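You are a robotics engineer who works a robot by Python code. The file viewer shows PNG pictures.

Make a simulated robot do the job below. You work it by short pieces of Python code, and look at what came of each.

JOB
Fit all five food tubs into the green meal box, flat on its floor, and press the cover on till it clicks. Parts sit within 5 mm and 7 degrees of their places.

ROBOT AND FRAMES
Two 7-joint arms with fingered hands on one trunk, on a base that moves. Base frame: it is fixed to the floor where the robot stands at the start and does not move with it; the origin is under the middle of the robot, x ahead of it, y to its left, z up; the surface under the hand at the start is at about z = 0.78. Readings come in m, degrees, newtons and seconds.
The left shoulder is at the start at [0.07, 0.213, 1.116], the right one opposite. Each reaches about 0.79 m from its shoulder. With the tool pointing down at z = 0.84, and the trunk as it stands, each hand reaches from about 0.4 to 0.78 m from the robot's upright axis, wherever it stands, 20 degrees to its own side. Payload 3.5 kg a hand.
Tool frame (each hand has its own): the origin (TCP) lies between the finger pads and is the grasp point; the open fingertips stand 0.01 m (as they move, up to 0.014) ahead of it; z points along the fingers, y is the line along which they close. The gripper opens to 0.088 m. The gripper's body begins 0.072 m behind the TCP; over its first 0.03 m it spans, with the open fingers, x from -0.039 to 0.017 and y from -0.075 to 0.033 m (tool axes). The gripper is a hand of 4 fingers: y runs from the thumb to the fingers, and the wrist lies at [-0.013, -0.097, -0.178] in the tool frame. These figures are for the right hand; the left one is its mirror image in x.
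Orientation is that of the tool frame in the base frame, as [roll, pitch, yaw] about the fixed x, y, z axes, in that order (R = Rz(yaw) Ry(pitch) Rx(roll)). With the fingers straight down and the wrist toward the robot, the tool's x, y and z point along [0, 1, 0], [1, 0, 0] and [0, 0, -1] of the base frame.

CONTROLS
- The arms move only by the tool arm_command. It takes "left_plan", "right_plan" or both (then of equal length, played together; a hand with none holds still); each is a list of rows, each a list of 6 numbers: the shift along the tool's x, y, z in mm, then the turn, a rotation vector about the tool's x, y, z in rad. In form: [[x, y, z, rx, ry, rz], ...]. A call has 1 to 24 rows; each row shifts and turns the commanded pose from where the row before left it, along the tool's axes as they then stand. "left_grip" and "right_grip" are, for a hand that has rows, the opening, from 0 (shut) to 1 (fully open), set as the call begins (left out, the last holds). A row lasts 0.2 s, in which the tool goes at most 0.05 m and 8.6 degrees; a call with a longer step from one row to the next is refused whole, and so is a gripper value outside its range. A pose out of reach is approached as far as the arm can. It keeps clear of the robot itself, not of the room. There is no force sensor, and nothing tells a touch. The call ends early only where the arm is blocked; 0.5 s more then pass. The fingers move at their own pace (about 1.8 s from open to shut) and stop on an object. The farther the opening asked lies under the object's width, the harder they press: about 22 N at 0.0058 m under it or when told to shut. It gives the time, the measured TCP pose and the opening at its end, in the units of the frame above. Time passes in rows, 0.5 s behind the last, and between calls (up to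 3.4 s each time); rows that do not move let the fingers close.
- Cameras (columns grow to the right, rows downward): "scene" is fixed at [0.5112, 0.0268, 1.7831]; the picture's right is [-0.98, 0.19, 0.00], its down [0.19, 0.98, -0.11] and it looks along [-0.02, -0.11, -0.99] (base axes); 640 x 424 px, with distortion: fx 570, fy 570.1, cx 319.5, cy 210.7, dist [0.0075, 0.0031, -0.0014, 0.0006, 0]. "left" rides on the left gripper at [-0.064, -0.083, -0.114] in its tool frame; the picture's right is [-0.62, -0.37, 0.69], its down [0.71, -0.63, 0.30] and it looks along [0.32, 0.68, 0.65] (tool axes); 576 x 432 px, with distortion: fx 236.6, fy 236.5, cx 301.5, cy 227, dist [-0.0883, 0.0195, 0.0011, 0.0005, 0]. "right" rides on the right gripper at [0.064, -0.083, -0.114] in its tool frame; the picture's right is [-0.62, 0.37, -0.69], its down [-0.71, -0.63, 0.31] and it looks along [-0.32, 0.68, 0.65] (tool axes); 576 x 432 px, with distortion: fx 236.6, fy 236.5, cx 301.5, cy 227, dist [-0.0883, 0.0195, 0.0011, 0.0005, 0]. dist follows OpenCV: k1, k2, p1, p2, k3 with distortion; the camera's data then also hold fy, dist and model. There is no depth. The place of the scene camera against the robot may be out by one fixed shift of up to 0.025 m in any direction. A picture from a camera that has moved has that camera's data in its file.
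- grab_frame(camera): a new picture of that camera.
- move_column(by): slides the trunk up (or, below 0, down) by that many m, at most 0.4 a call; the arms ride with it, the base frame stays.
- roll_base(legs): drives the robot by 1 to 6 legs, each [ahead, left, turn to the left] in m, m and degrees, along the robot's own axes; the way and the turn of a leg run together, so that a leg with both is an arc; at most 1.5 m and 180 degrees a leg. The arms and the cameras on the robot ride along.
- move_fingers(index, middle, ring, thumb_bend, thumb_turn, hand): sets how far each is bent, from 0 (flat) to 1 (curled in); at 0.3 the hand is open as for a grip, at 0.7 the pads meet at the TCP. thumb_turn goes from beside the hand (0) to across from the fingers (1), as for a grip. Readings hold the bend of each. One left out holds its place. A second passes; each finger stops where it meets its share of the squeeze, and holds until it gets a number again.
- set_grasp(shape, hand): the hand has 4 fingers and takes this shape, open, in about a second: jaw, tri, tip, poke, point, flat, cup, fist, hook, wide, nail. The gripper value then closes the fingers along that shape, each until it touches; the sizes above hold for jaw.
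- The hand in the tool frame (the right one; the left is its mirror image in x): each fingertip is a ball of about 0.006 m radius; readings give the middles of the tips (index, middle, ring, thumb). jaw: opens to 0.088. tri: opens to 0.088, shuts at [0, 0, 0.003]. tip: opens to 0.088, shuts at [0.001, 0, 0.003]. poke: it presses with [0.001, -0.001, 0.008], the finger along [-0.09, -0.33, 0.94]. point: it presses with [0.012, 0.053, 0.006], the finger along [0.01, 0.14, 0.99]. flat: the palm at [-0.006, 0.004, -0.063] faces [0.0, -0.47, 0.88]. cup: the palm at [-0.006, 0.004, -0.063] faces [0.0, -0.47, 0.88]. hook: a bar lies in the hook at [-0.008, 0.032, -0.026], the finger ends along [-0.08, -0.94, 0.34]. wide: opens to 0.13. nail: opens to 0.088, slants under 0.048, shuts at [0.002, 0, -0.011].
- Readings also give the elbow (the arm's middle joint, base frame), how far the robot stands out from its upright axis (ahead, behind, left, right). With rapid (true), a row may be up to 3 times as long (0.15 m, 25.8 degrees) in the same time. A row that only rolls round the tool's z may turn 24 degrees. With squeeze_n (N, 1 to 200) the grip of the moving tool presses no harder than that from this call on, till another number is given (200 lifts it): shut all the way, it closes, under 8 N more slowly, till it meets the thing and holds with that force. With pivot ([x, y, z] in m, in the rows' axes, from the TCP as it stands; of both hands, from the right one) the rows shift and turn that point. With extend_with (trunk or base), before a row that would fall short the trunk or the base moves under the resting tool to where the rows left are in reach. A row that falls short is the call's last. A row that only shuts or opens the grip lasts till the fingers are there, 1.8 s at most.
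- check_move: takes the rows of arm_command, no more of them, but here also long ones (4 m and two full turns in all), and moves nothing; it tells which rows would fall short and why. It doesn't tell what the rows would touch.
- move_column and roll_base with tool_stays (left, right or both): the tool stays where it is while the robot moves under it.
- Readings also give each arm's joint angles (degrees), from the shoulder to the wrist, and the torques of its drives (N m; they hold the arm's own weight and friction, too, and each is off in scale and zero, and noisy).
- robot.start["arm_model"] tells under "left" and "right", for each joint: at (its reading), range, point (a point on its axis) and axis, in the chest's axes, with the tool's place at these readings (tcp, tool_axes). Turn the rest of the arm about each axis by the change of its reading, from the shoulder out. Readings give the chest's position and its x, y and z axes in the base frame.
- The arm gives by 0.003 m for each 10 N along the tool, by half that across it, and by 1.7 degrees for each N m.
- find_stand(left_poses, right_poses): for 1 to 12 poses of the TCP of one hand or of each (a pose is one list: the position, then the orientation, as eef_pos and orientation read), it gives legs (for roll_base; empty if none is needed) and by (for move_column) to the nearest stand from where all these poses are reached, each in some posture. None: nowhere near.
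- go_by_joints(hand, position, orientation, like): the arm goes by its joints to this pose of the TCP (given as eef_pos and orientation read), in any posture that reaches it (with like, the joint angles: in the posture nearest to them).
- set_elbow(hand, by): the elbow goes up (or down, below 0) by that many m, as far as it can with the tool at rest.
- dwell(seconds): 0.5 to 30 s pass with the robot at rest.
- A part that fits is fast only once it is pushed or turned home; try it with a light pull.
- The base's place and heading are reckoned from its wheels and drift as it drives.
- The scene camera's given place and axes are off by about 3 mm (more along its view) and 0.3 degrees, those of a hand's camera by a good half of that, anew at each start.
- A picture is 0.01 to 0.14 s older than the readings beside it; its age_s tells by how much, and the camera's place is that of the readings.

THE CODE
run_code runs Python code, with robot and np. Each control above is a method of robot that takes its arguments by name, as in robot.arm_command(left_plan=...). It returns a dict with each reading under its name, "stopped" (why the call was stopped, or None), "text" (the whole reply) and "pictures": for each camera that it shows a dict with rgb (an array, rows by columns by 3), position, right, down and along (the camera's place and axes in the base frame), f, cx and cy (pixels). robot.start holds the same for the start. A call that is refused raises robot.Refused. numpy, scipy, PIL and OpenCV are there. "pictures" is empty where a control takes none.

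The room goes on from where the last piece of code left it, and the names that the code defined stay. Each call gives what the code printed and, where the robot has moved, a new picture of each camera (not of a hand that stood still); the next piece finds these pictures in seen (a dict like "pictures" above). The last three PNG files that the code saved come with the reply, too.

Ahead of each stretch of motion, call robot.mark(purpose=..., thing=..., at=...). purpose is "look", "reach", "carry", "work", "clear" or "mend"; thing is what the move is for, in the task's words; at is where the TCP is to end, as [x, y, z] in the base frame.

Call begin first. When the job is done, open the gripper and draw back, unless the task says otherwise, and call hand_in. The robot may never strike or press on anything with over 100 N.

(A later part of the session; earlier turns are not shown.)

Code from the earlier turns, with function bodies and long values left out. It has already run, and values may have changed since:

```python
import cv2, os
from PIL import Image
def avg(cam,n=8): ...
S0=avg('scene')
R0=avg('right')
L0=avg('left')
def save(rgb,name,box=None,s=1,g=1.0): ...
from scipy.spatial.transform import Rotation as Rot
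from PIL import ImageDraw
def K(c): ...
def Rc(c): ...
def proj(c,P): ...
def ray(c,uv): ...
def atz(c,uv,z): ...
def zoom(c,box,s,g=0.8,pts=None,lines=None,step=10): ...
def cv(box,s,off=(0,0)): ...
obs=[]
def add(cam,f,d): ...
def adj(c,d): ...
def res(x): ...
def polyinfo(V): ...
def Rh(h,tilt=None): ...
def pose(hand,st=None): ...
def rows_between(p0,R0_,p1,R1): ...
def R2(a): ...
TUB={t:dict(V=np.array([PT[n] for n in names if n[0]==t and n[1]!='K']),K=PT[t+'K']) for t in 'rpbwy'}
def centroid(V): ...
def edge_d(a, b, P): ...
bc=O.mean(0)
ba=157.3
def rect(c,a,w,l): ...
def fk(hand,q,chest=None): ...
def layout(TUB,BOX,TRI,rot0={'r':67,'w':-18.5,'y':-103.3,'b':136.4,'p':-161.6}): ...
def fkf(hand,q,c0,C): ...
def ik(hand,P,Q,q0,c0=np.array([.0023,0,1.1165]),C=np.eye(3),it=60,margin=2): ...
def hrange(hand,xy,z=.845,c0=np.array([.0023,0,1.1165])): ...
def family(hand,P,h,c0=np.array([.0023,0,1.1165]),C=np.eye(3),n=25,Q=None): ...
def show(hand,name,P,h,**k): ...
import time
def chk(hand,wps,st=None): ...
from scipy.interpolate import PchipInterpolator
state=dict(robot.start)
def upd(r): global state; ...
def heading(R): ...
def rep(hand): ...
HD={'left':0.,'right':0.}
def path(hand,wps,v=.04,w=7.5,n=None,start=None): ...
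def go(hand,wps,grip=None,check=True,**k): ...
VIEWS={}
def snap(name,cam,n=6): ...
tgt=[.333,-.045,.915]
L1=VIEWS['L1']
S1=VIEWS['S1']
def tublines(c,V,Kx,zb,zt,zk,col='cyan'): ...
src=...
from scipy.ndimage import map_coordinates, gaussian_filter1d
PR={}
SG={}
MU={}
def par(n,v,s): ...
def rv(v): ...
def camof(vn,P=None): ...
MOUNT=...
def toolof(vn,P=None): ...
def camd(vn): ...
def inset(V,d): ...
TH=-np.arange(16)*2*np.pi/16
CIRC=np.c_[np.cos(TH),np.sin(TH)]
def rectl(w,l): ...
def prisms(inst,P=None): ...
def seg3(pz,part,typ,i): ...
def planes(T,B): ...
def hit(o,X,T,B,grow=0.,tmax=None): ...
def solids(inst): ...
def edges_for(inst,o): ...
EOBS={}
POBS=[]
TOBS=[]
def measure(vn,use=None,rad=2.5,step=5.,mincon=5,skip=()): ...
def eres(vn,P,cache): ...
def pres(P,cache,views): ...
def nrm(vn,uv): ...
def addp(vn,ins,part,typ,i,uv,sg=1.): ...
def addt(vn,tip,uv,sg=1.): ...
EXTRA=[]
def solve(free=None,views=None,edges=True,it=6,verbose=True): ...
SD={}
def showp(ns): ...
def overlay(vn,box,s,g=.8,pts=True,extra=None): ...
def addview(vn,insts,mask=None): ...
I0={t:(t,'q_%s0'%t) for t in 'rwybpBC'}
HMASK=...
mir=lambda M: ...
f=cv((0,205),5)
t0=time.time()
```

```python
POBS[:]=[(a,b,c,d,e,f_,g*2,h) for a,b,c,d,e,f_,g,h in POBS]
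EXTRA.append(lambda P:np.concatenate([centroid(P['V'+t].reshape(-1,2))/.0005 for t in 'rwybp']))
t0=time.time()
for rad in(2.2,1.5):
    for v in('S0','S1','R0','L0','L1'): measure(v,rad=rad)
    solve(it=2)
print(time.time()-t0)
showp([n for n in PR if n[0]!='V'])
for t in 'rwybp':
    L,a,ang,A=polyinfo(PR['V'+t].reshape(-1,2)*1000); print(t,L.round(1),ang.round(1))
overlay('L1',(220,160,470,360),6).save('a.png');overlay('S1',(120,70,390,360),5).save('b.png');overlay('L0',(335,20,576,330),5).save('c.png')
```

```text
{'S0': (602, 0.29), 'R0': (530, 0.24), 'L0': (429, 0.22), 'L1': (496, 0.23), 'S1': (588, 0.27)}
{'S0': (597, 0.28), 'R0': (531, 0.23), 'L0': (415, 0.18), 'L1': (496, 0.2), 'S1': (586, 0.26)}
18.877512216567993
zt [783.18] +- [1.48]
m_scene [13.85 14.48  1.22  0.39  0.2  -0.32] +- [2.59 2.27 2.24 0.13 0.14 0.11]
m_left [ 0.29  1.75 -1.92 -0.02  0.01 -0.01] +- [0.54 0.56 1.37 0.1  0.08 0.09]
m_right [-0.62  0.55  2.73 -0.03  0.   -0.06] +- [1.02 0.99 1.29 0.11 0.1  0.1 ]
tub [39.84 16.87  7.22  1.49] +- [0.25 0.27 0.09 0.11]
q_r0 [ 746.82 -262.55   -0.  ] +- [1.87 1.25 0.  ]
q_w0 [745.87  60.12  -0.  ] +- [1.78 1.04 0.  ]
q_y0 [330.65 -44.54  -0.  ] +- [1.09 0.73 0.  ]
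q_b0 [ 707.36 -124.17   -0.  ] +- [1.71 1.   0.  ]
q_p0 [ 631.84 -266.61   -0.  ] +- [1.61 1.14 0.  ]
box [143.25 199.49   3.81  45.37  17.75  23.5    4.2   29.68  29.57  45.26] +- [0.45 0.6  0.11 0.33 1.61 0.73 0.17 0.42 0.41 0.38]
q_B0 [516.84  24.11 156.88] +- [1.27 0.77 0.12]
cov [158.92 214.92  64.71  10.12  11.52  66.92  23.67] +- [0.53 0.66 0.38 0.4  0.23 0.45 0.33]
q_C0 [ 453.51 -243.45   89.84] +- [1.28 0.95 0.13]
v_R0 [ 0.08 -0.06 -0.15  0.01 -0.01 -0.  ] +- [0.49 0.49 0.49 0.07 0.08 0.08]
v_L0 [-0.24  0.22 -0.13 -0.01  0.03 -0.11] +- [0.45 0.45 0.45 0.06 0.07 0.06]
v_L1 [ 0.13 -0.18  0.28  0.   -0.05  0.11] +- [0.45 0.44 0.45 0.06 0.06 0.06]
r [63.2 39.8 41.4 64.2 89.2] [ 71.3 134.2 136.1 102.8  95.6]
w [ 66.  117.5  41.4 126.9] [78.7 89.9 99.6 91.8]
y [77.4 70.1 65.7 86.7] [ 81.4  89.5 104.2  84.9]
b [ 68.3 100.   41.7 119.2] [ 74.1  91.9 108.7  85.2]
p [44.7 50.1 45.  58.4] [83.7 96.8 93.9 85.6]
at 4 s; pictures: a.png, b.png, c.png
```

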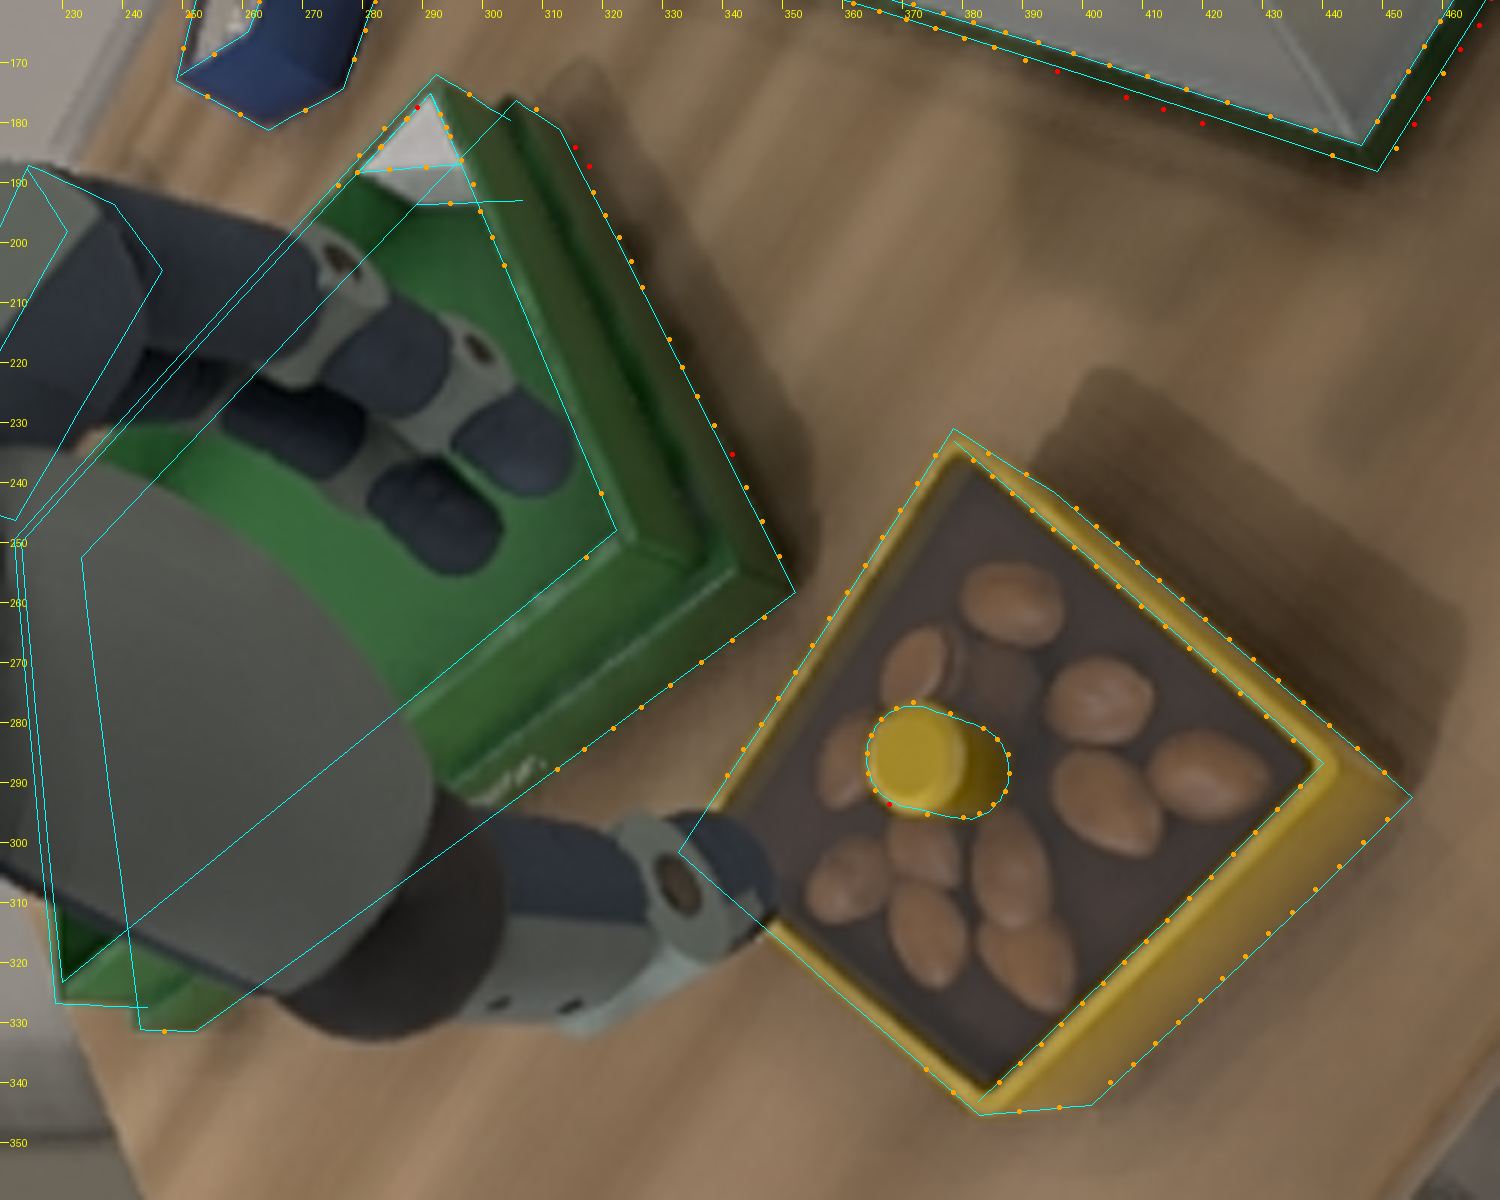

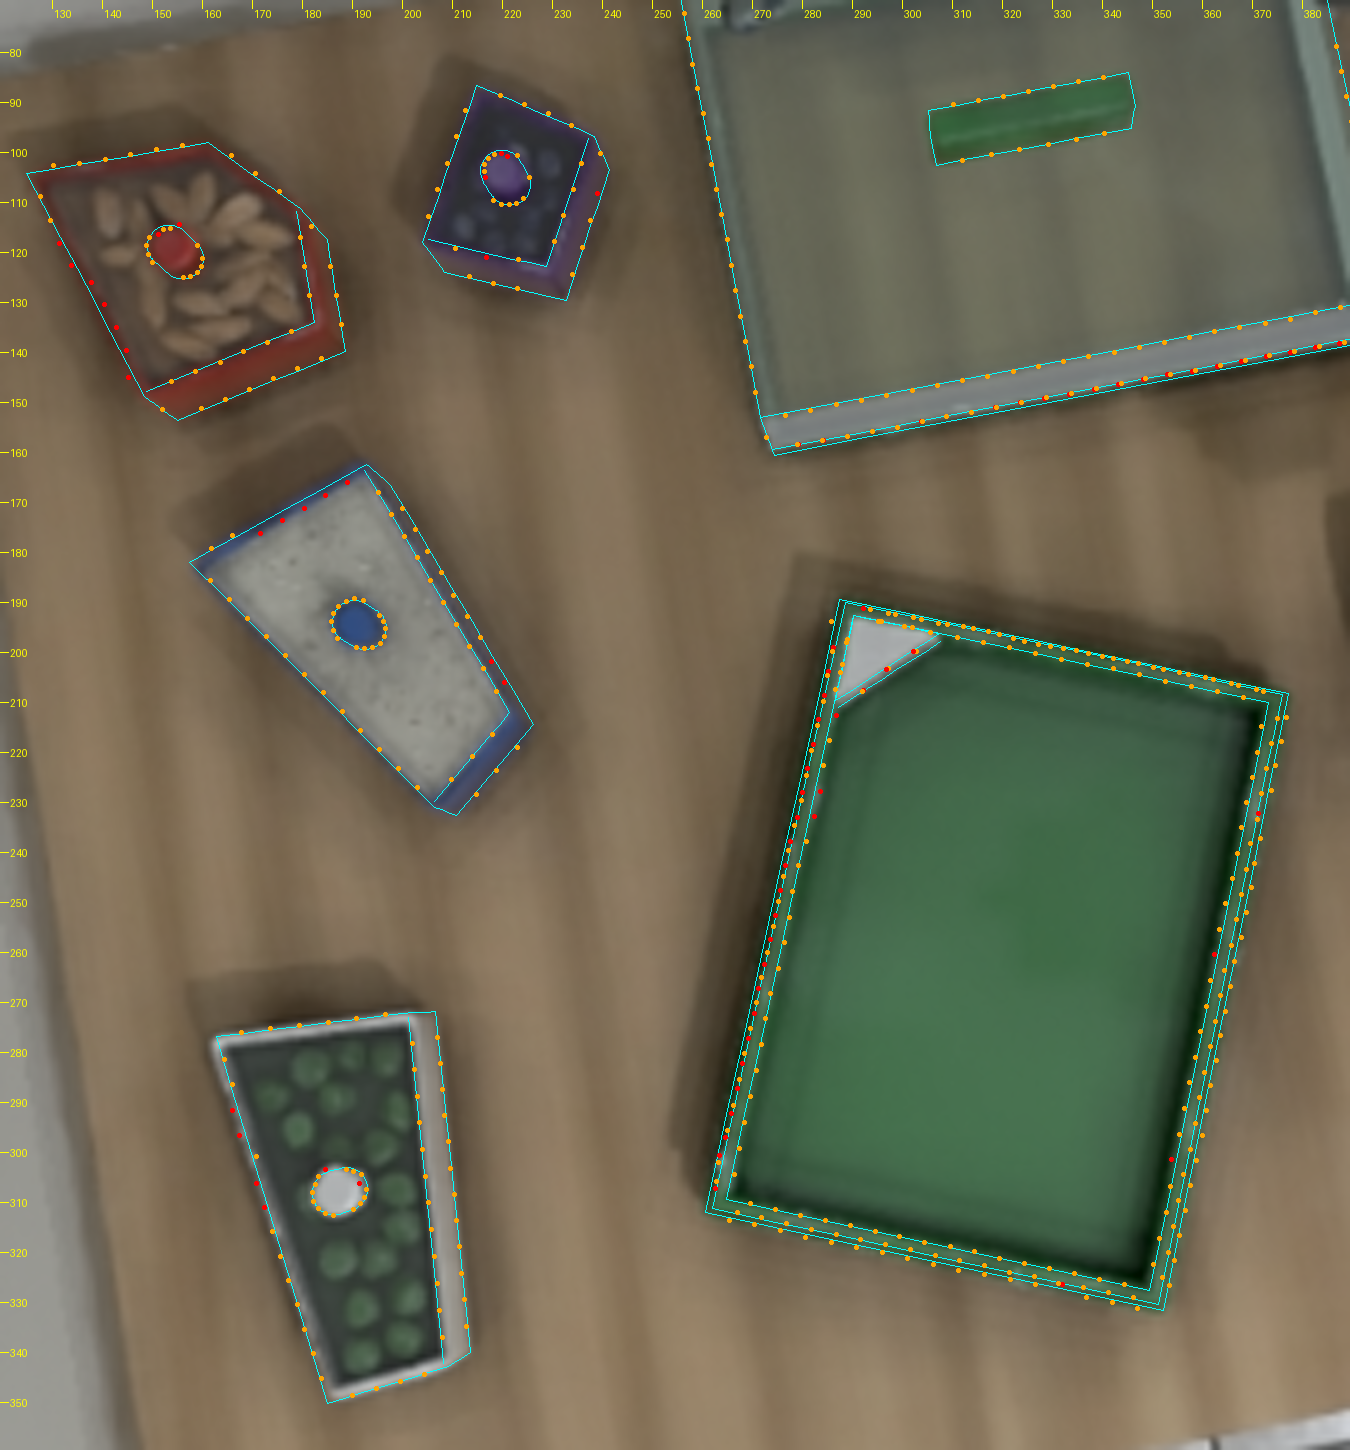

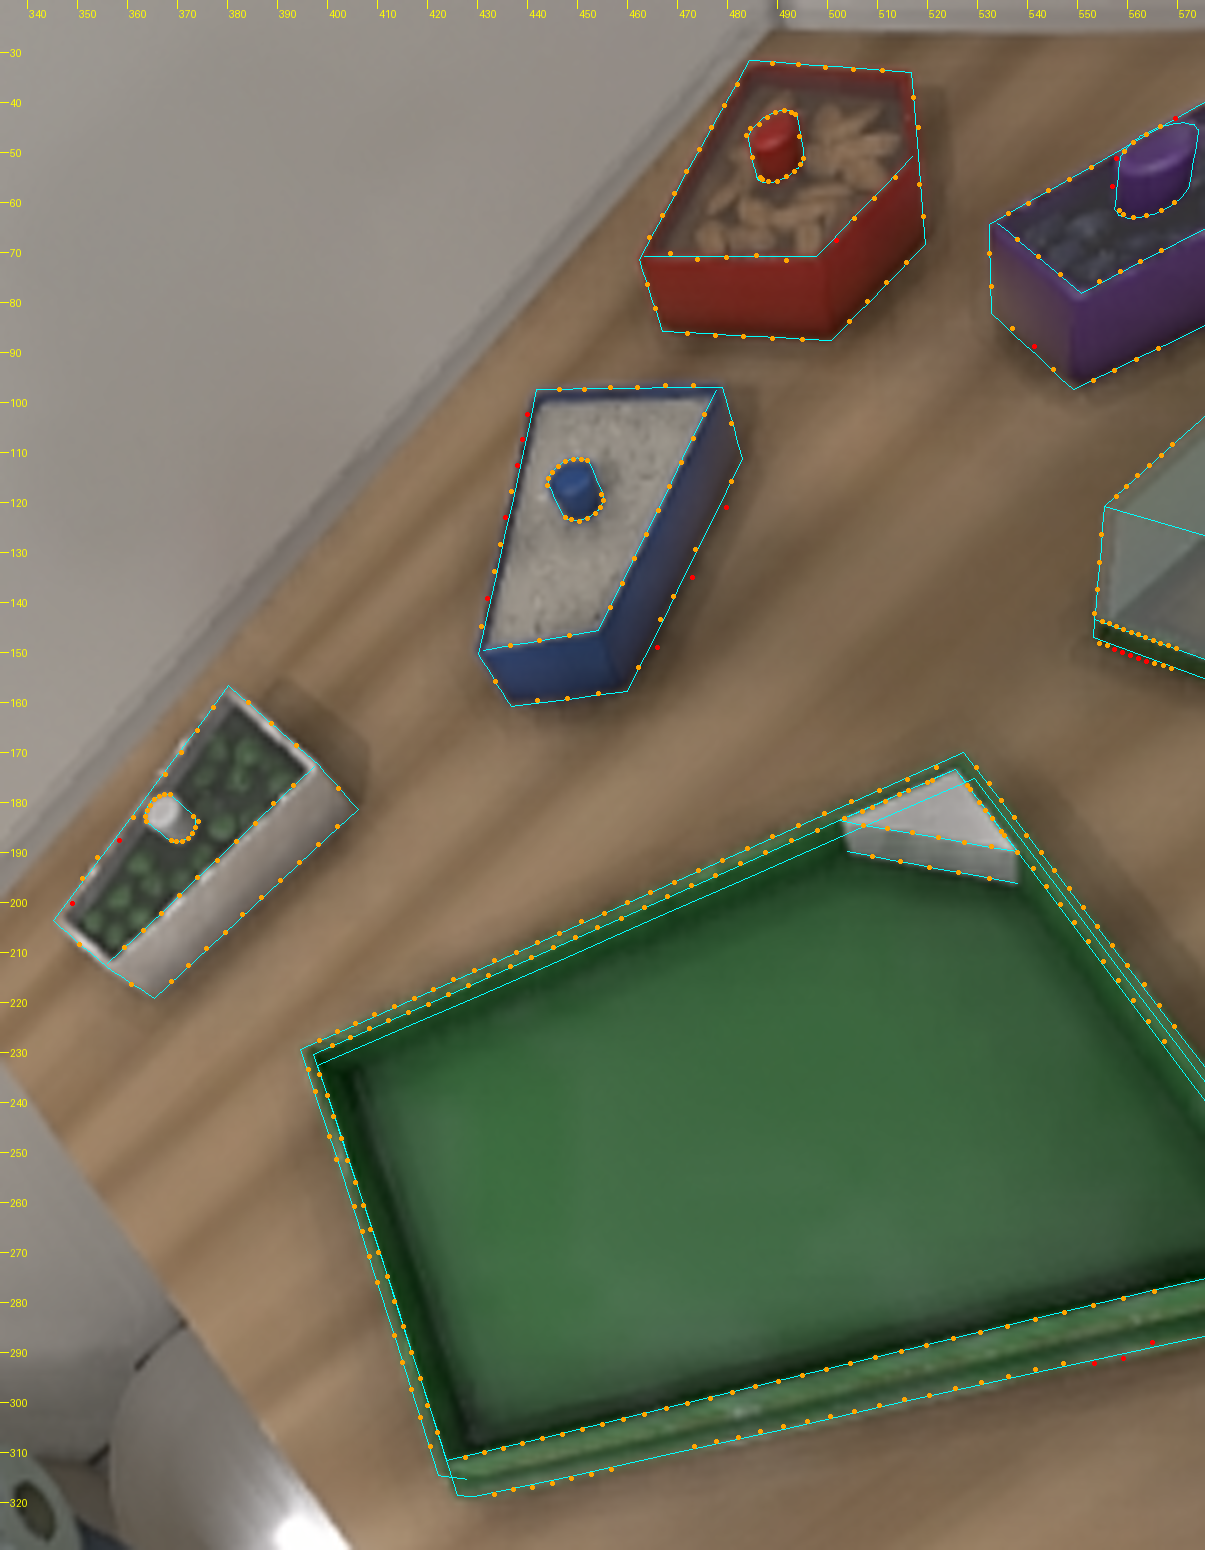

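```python
p,R=toolof('L1'); print(p,Rot.from_matrix(R).as_euler('xyz',degrees=True))
k=PR['q_y0'][:2]; h=-15; yv=Rh(h)[:2,1]
tgt=[*(k-0.0008*yv),.836]
robot.mark(purpose='reach',thing='yellow food tub',at=tgt)
go('left',[([*tgt[:2],.865],h),(tgt,h)],grip=0.36,v=.022,start=(p,R))
snap('L2','left'); addview('L2',I0.values(),HMASK)
overlay('L2',(220,150,480,400),5).save('a.png')
```

```text
[ 0.33189929 -0.04474566  0.91468294] [179.8861976    0.16627668  75.06769463]
left t 6.0 [0.329, -0.0433, 0.8355] [-179.7, -0.3, 75.1] w 0.0304 elbow [0.3143, 0.0987, 1.2389] q [119.4, -17.8, 62.4, 129.8, 68.4, 28.2, 41.6] chest [0.0022, -0.0011, 1.1156]
  tips [[-0.0071, 0.0214, 0.0027], [0.0076, 0.0214, 0.0029], [0.021, -0.006, -0.0453], [0.0003, -0.0214, 0.003]] bend [0.56, 0.56, 0.95, 0.56, 1.0]
at 6 s; pictures: scene, left, a.png
```

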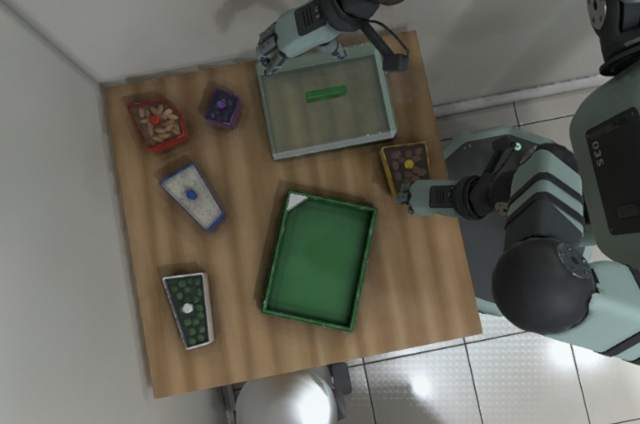

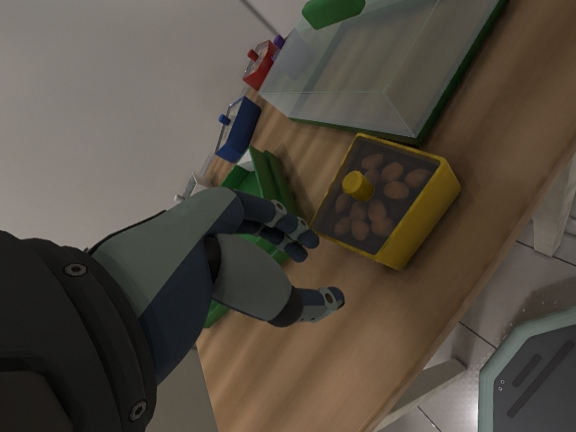

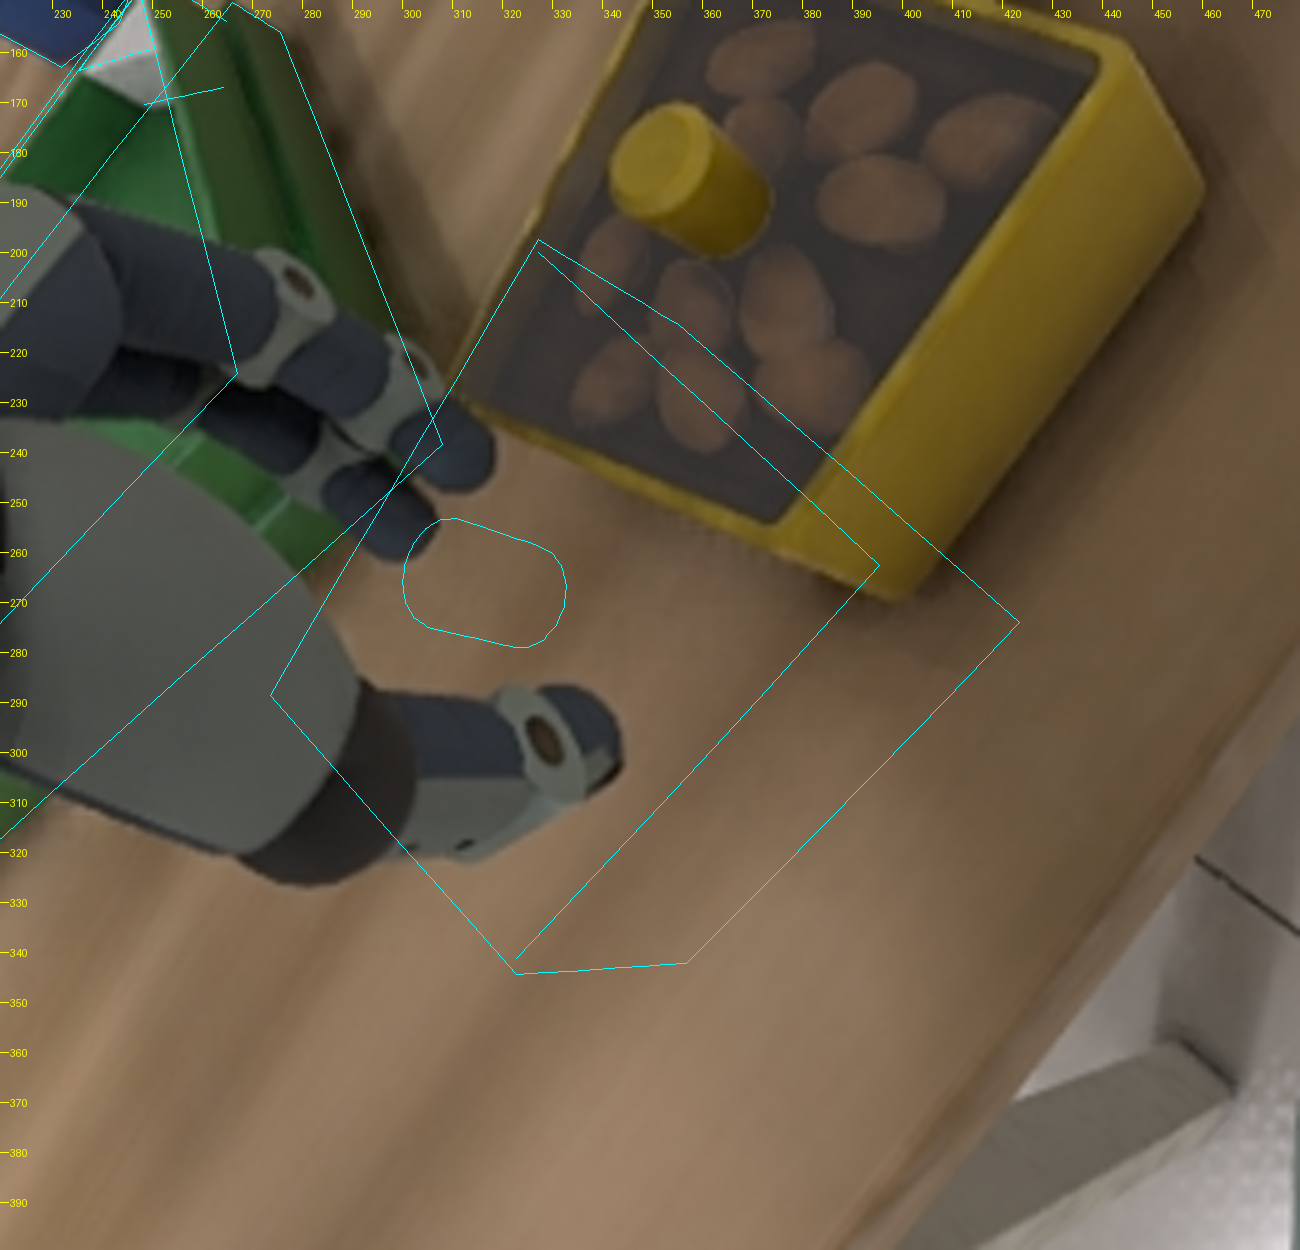

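```python
print({k:v for k,v in state.items() if k not in('arm_model',)})
snap('S2','scene')
snap('R2','right')
zoom(VIEWS['S2'],(340,100,520,240),7).save('a.png')
d=np.abs(VIEWS['S2']['rgb']-VIEWS['S1']['rgb']).max(2); Image.fromarray(np.clip(d*6,0,255).astype(np.uint8)).resize((1280,848)).save('b.png')
zoom(VIEWS['L2'],(220,0,520,290),5).save('c.png')
q=state['left_joint angles']; print(fk('left',q)[2].round(3))
```

```text
{'stopped': None, 'text': 'time: 0.0\nleft_eef_pos: [0.4872, 0.1186, 1.1124]\nleft_orientation: [-179.9, 0.0, 90.0]\nleft_gripper_width: 0.0876\nleft_shape: jaw\nleft_bend: [0.3, 0.3, 0.3, 0.3, 0.97]\nleft_fingertips: [[-0.0051, 0.0484, 0.0019], [0.0093, 0.05, 0.0029], [0.0226, 0.0499, -0.0009], [-0.0002, -0.0501, 0.0012]]\nleft_joint angles: [167.5, 12.6, 33.8, 112.3, 35.7, -22.1, 0.3]\nleft_joint torques: [7.49, 1.09, 1.14, -3.79, -0.03, 0.26, 0.03]\nleft_elbow: [0.1568, 0.2587, 1.3949]\nright_eef_pos: [0.488, -0.2365, 1.045]\nright_orientation: [-179.9, 0.0, 90.0]\nright_gripper_width: 0.0875\nright_shape: jaw\nright_bend: [0.3, 0.3, 0.3, 0.3, 0.97]\nright_fingertips: [[0.005, 0.049, 0.0019], [-0.0081, 0.0499, 0.0035], [-0.0229, 0.05, -0.0002], [0.0001, -0.0504, 0.001]]\nright_joint angles: [169.6, 5.9, -3.2, 121.4, 1.6, -10.8, -6.8]\nright_joint torques: [9.01, -1.29, 1.04, -4.52, -0.19, 0.46, 0.09]\nright_elbow: [0.1533, -0.2458, 1.4016]\ntrunk travel left (down, up): [-0.679, 0.161]\nrobot x, y, heading: [-0.0006, 0.004, 0.1]\nstands out: [0.553, 0.265, 0.327, 0.295]\nchest position: [0.0023, -0.0002, 1.1165]\nchest axes: [[1.0, 0.0, -0.0024], [0.0, 1.0, 0.0002], [0.0024, -0.0002, 1.0]]', 'time': 6.0, 'left_eef_pos': [0.329, -0.0433, 0.8355], 'left_orientation': [-179.7, -0.3, 75.1], 'left_gripper_width': 0.0304, 'left_shape': 'tri', 'left_bend':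 [0.56, 0.56, 0.95, 0.56, 1.0], 'left_fingertips': [[-0.0071, 0.0214, 0.0027], [0.0076, 0.0214, 0.0029], [0.021, -0.006, -0.0453], [0.0003, -0.0214, 0.003]], 'left_joint angles': [119.4, -17.8, 62.4, 129.8, 68.4, 28.2, 41.6], 'left_joint torques': [8.62, 3.13, 2.65, 0.96, 0.49, 0.15, 0.06], 'left_elbow': [0.3143, 0.0987, 1.2389], 'right_eef_pos': [0.4888, -0.2375, 1.0445], 'right_orientation': [-179.9, -0.1, 90.0], 'right_gripper_width': 0.0875, 'right_shape': 'jaw', 'right_bend': [0.3, 0.3, 0.3, 0.3, 0.97], 'right_fingertips': [[0.005, 0.049, 0.0019], [-0.0081, 0.0499, 0.0035], [-0.0229, 0.05, -0.0002], [0.0001, -0.0504, 0.001]], 'right_joint angles': [169.6, 5.8, -3.2, 121.3, 1.6, -11.0, -6.8], 'right_joint torques': [8.71, -1.12, 0.87, -4.87, -0.19, 0.42, 0.1], 'right_elbow': [0.1526, -0.2445, 1.3979], 'trunk travel left (down, up)': [-0.679, 0.161], 'robot x, y, heading': [-0.0006, 0.004, 0.1], 'stands out': [0.553, 0.265, 0.279, 0.296], 'chest position': [0.0022, -0.0011, 1.1156], 'chest axes': [[1.0, 0.0, -0.0025], [0.0, 1.0, 0.001], [0.0025, -0.001, 1.0]], 'pictures': {'scene': {'position': array([0.5112, 0.0268, 1.7831]), 'right': array([-0.9821,  0.1883,  0.    ]), 'down': array([ 0.1872,  0.9761, -0.1102]), 'along': array([-0.0208, -0.1083, -0.9939]), 'f': 570.0, 'cx': 319.5, 'cy': 210.7, 'fy': 570.1, 'dist': array([ 0.0075,  0.0031, -0.0014,  0.0006,  0.    ]), 'model': 'radial', 'age_s': 0.028, 'rgb': array([[[ 93,  94,  91],
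        [ 95,  95,  93],
        [ 96,  97,  94],
        ...,
        [ 86, 100,  98],
        [ 87, 101,  99],
        [ 89, 104, 101]],

       [[ 97,  98,  94],
        [ 95,  96,  93],
        [ 93,  94,  91],
        ...,
        [ 79,  91,  90],
        [ 81,  93,  92],
        [ 82,  94,  93]],

       [[102, 104,  99],
        [100, 101,  97],
        [ 93,  95,  92],
        ...,
        [ 70,  80,  79],
        [ 69,  79,  79],
        [ 67,  77,  77]],

       ...,

       [[156, 158, 153],
        [156, 158, 153],
        [156, 158, 153],
        ...,
        [184, 183, 177],
        [186, 186, 179],
        [187, 186, 180]],

       [[157, 159, 154],
        [155, 157, 153],
        [155, 157, 153],
        ...,
        [186, 184, 178],
        [185, 184, 178],
        [185, 185, 179]],

       [[156, 158, 153],
        [156, 159, 153],
        [156, 159, 154],
        ...,
        [185, 183, 177],
        [184, 184, 177],
        [183, 184, 178]]], shape=(424, 640, 3), dtype=uint8)}, 'right': {'position': array([ 0.4044, -0.1724,  1.16  ]), 'right': array([ 0.3689, -0.621 ,  0.6915]), 'down': array([-0.6306, -0.7139, -0.3047]), 'along': array([ 0.6828, -0.3237, -0.655 ]), 'f': 236.6, 'cx': 301.5, 'cy': 227.0, 'fy': 236.5, 'dist': array([-0.0883,  0.0195,  0.0011,  0.0005,  0.    ]), 'model': 'radial', 'age_s': 0.041, 'rgb': array([[[ 99,  97,  93],
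        [101, 100,  96],
        [101, 101,  97],
        ...,
        [153, 150, 146],
        [153, 151, 147],
        [153, 152, 147]],

       [[ 91,  88,  82],
        [ 92,  90,  84],
        [ 93,  91,  86],
        ...,
        [153, 150, 146],
        [154, 151, 146],
        [154, 152, 147]],

       [[ 92,  83,  73],
        [ 91,  83,  73],
        [ 92,  86,  77],
        ...,
        [153, 150, 146],
        [152, 149, 145],
        [152, 150, 146]],

       ...,

       [[ 91,  72,  52],
        [ 90,  72,  52],
        [ 90,  71,  53],
        ...,
        [ 23,  21,  20],
        [ 24,  23,  20],
        [ 24,  23,  20]],

       [[ 91,  71,  53],
        [ 90,  71,  53],
        [ 89,  71,  52],
        ...,
        [ 24,  22,  20],
        [ 23,  23,  20],
        [ 22,  23,  20]],

       [[ 91,  70,  52],
        [ 91,  71,  53],
        [ 89,  70,  52],
        ...,
        [ 24,  23,  20],
        [ 23,  23,  20],
        [ 22,  23,  20]]], shape=(432, 576, 3), dtype=uint8)}, 'left': {'position': array([0.4042, 0.0534, 1.2258]), 'right': array([-0.3684, -0.62  , -0.6927]), 'down': array([-0.6308,  0.7141, -0.3038]), 'along': array([ 0.683 ,  0.325 , -0.6541]), 'f': 236.6, 'cx': 301.5, 'cy': 227.0, 'fy': 236.5, 'dist': array([-0.0883,  0.0195,  0.0011,  0.0005,  0.    ]), 'model': 'radial', 'age_s': 0.043, 'rgb': array([[[175, 169, 161],
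        [177, 170, 162],
        [176, 169, 161],
        ...,
        [142, 134, 126],
        [141, 134, 125],
        [143, 135, 126]],

       [[174, 168, 160],
        [173, 166, 159],
        [176, 168, 161],
        ...,
        [141, 133, 126],
        [142, 134, 126],
        [142, 134, 126]],

       [[173, 166, 159],
        [175, 168, 161],
        [175, 168, 161],
        ...,
        [142, 133, 126],
        [141, 133, 126],
        [144, 135, 128]],

       ...,

       [[ 33,  31,  26],
        [ 34,  32,  27],
        [ 32,  30,  25],
        ...,
        [150, 120,  92],
        [149, 118,  90],
        [150, 119,  91]],

       [[ 33,  31,  27],
        [ 32,  30,  26],
        [ 33,  30,  26],
        ...,
        [152, 121,  92],
        [152, 121,  93],
        [152, 121,  93]],

       [[ 34,  31,  28],
        [ 32,  30,  26],
        [ 33,  31,  27],
        ...,
        [151, 120,  91],
        [152, 121,  93],
        [152, 121,  93]]], shape=(432, 576, 3), dtype=uint8)}}, "left joints allow a turn about the tool's z of": [170.0, 0.0]}
[[ 0.07   0.145  1.116]
 [ 0.07   0.212  1.116]
 [ 0.143  0.185  1.157]
 [ 0.314  0.097  1.238]
 [ 0.213 -0.025  1.081]
 [ 0.236 -0.008  1.015]
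 [ 0.268 -0.016  0.971]]
at 6 s; pictures: a.png, b.png, c.png
```

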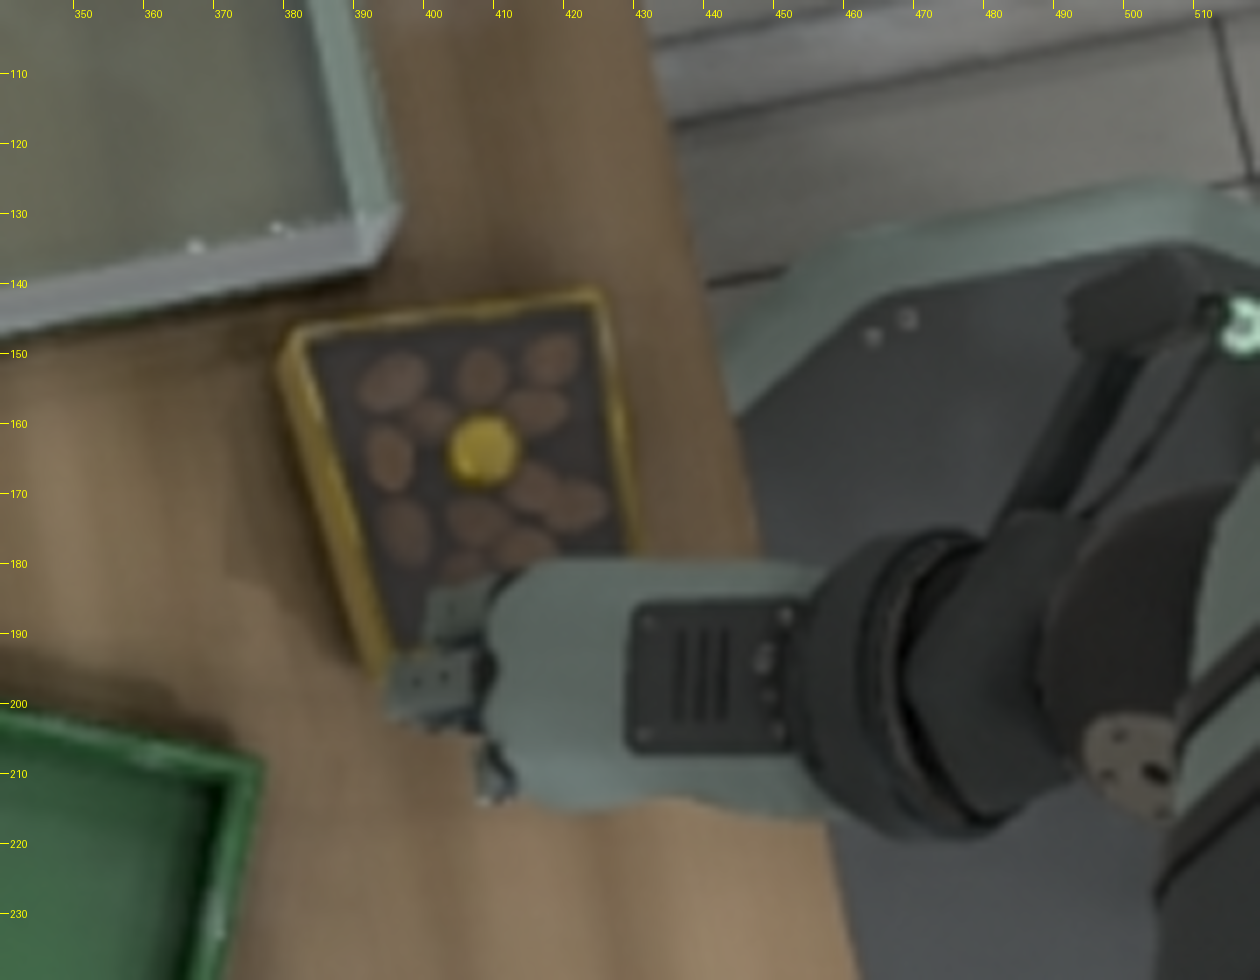

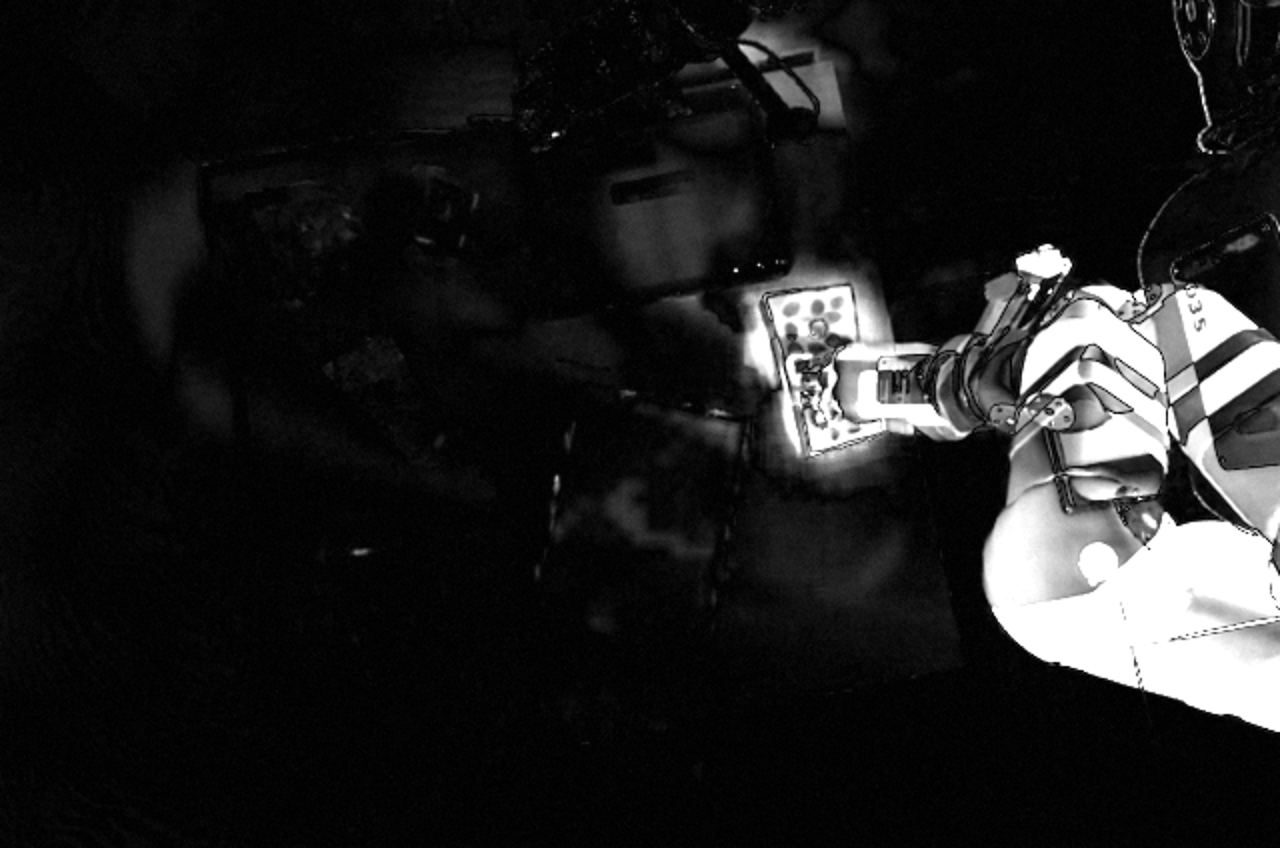

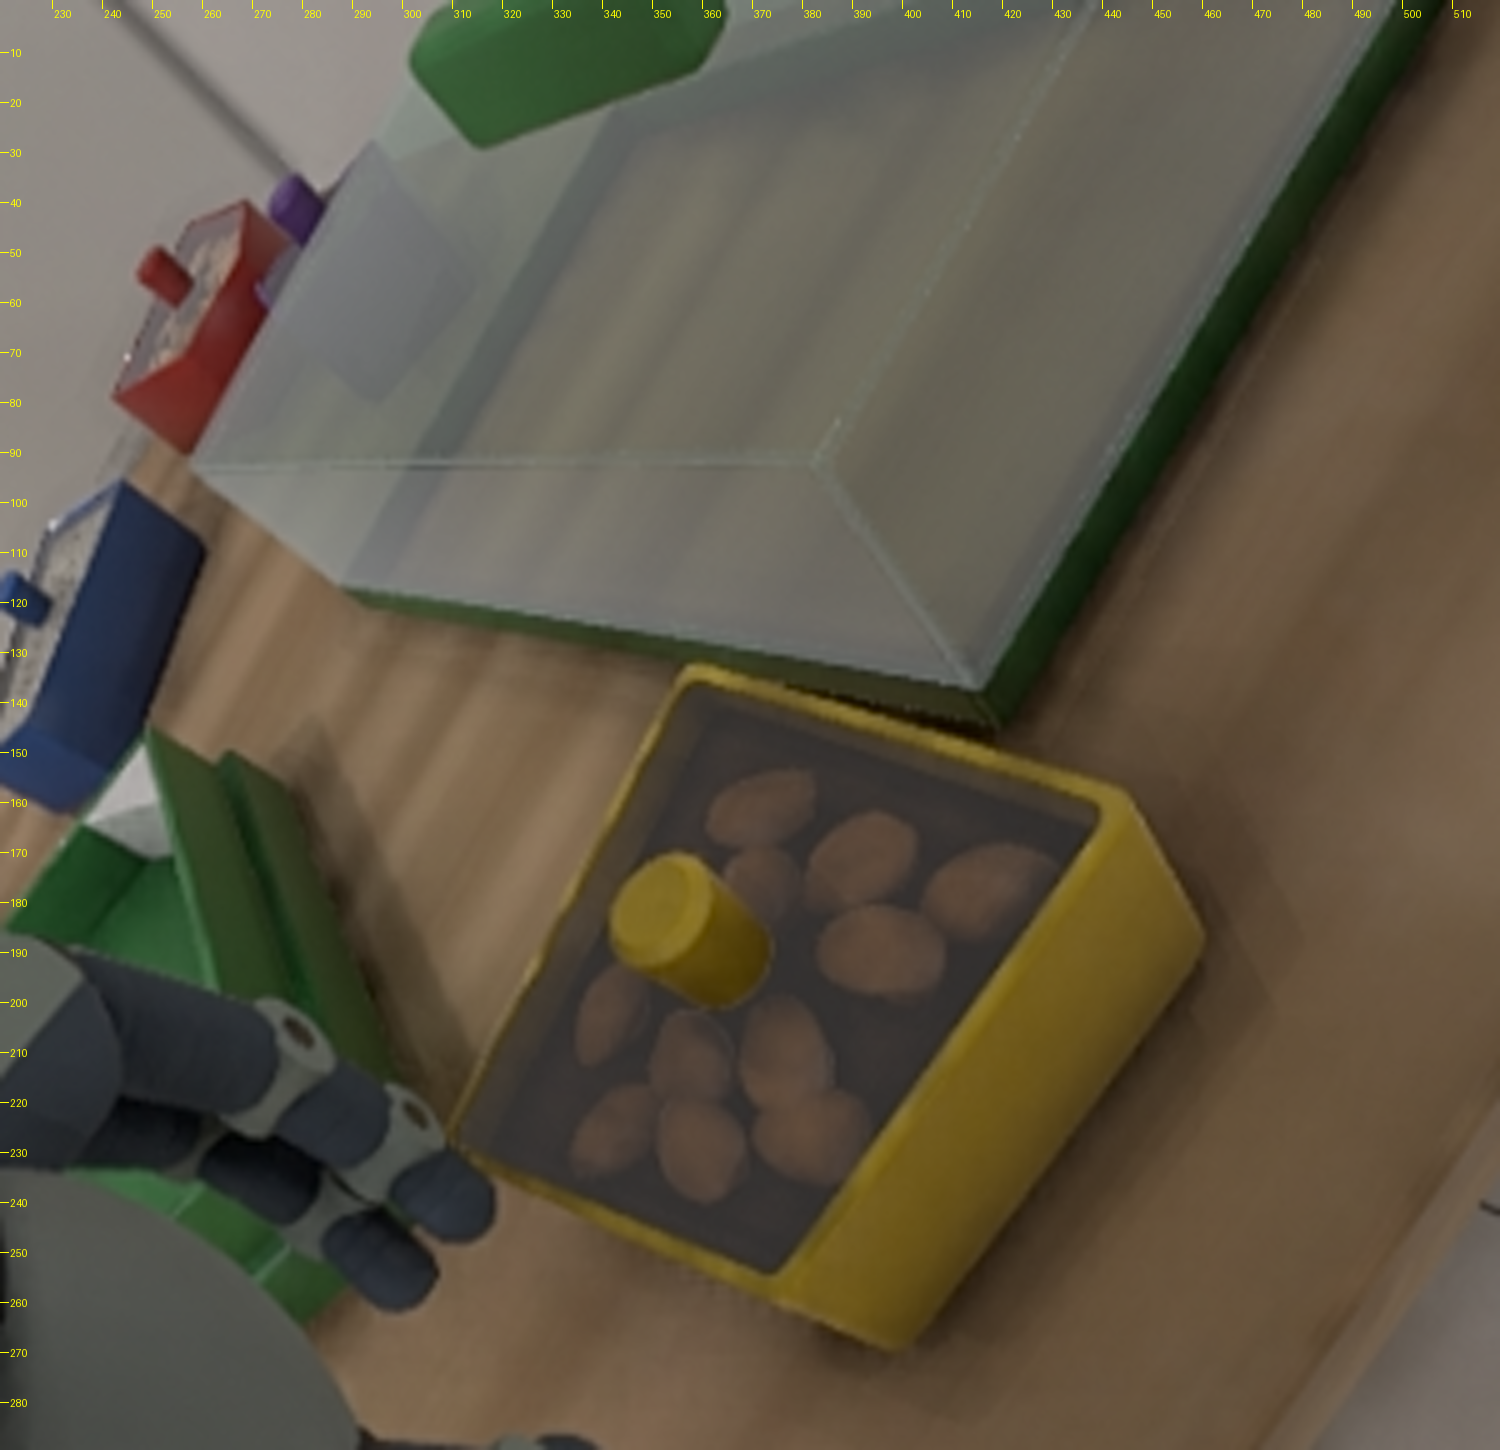

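```python
state.pop('text',None);state.pop('pictures',None)
par('q_y1',[.343,-.106,4.5],[.02,.02,10]); Y1=('y','q_y1')
IS=dict(I0); IS['y']=Y1
addview('L2',IS.values(),HMASK); addview('S2',IS.values(),[[(392,178),(640,120),(640,330),(395,220)],[(250,0),(420,0),(412,75),(378,75),(350,62),(262,80)]])
f=cv((220,0),5)
for a,p in [(('body','t',0),(685,660)),(('body','t',1),(1128,790)),(('body','b',1),(1206,935)),(('body','b',2),(900,1358)),(('body','t',3),(445,1140)),(('knob','t',None),(660,907))]:
    addp('L2',Y1,*a,f(*p),2.)
f=cv((340,100),7); addp('S2',Y1,'knob','t',None,f(484,451),1.)
f=cv((220,150),5); addt('L2',[-.0071,.0214,.003],f(453,450)); addt('L2',[.0074,.0214,.003],f(396,521))
solve(free=['q_y1','v_L2'],views=['L2','S2'],edges=False,it=3)
for rad in(2.5,1.5):
    measure('L2',rad=rad); measure('S2',use='y',rad=rad); solve(free=['q_y1','v_L2'],views=['L2','S2'],it=2)
for v in('S0','S1'): EOBS[v]['sig']=EOBS[v]['sig']*2
solve(it=2); showp([n for n in PR if n[0]!='V'])
overlay('L2',(220,0,520,290),5).save('a.png')
k=PR['q_y1'][:2]
for h in(-30,-45,-60):
    rows,ps=path('left',[([.332,-.05,.865],-17),([*k,.875],h),([*k,.836],h)],v=.02,w=6)
    print(h,robot.check_move(left_plan=rows)['text'])
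    q=np.array(state['left_joint angles'])
    for y in ps: q,ok=ik('left',y[:3],Rh(y[3]),q)
    print(ok,q.round(),fk('left',q)[2][3:6].round(3).tolist())
    print(chk('left',[([*k,.875],h),([*k,.836],h),([*k,.91],h),([.45,0,.91],h-55),([.512,.09,.91],h-108),([.512,.09,.858],h-108)]))
```

```text
{}
{'L2': (411, 0.26), 'S2': (42, 0.27)}
{'L2': (421, 0.27), 'S2': (42, 0.26)}
{'S0': (597, 0.29), 'R0': (531, 0.2), 'L0': (415, 0.18), 'L1': (496, 0.2), 'S1': (586, 0.29), 'L2': (421, 0.23), 'S2': (42, 0.23)}
zt [781.3] +- [1.24]
m_scene [10.35 14.71  2.08  0.4  -0.03 -0.32] +- [3.12 3.   2.06 0.17 0.17 0.11]
m_left [ 0.25  1.72 -1.93  0.   -0.01 -0.02] +- [0.41 0.45 1.35 0.09 0.06 0.08]
m_right [-0.82  0.67  2.83 -0.   -0.02 -0.06] +- [0.96 0.93 1.25 0.11 0.1  0.1 ]
tub [40.32 16.87  7.26  1.26] +- [0.21 0.21 0.09 0.11]
q_r0 [ 747.89 -263.1    -0.  ] +- [1.73 1.11 0.  ]
q_w0 [746.81  60.51  -0.  ] +- [1.62 0.98 0.  ]
q_y0 [330.72 -44.17   0.  ] +- [1.04 0.6  0.  ]
q_b0 [ 708.3  -124.15   -0.  ] +- [1.57 0.9  0.  ]
q_p0 [ 632.75 -267.34   -0.  ] +- [1.51 0.97 0.  ]
box [143.76 200.16   3.75  45.92  20.89  23.89   4.18  29.77  29.94  46.  ] +- [0.39 0.49 0.12 0.28 1.41 0.61 0.19 0.42 0.43 0.3 ]
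q_B0 [517.24  24.4  156.84] +- [1.2  0.67 0.12]
cov [159.35 215.54  65.72  10.9   11.44  67.34  23.75] +- [0.45 0.55 0.29 0.26 0.23 0.41 0.25]
q_C0 [ 453.46 -243.74   89.81] +- [1.22 0.76 0.12]
v_R0 [ 0.08 -0.06 -0.16  0.   -0.01 -0.01] +- [0.49 0.49 0.49 0.07 0.08 0.08]
v_L0 [-0.17  0.31 -0.16  0.03  0.02 -0.1 ] +- [0.44 0.44 0.45 0.06 0.06 0.05]
v_L1 [-0.23 -0.05  0.08  0.02 -0.01  0.08] +- [0.35 0.37 0.36 0.06 0.05 0.05]
v_L2 [ 0.3  -0.22  0.25 -0.04 -0.02  0.01] +- [0.36 0.37 0.4  0.06 0.05 0.05]
q_y1 [ 338.22 -104.58    4.82] +- [1.06 0.6  0.28]
-30 every row is in reach
left fingertips at the last pose, as now bent (base frame): [[0.353, -0.122, 0.833], [0.361, -0.11, 0.833], [0.344, -0.084, 0.882], [0.32, -0.094, 0.833]]
True [115. -16.  63. 119.  57.  30.  13.] [[0.325, 0.108, 1.223], [0.248, -0.048, 1.083], [0.26, -0.046, 1.012]]
every row is in reach
-45 every row is in reach
left fingertips at the last pose, as now bent (base frame): [[0.349, -0.125, 0.833], [0.359, -0.116, 0.833], [0.349, -0.086, 0.882], [0.323, -0.09, 0.833]]
True [112.  -6.  62. 121.  45.  31. -14.] [[0.344, 0.155, 1.212], [0.279, -0.016, 1.084], [0.278, -0.028, 1.012]]
every row is in reach
-60 every row is in reach
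left fingertips at the last pose, as now bent (base frame): [[0.343, -0.127, 0.833], [0.356, -0.121, 0.833], [0.354, -0.09, 0.882], [0.328, -0.086, 0.833]]
True [109.   2.  62. 120.  34.  26. -40.] [[0.354, 0.195, 1.197], [0.309, 0.012, 1.079], [0.3, -0.015, 1.012]]
every row is in reach
at 6 s; pictures: scene, a.png
```

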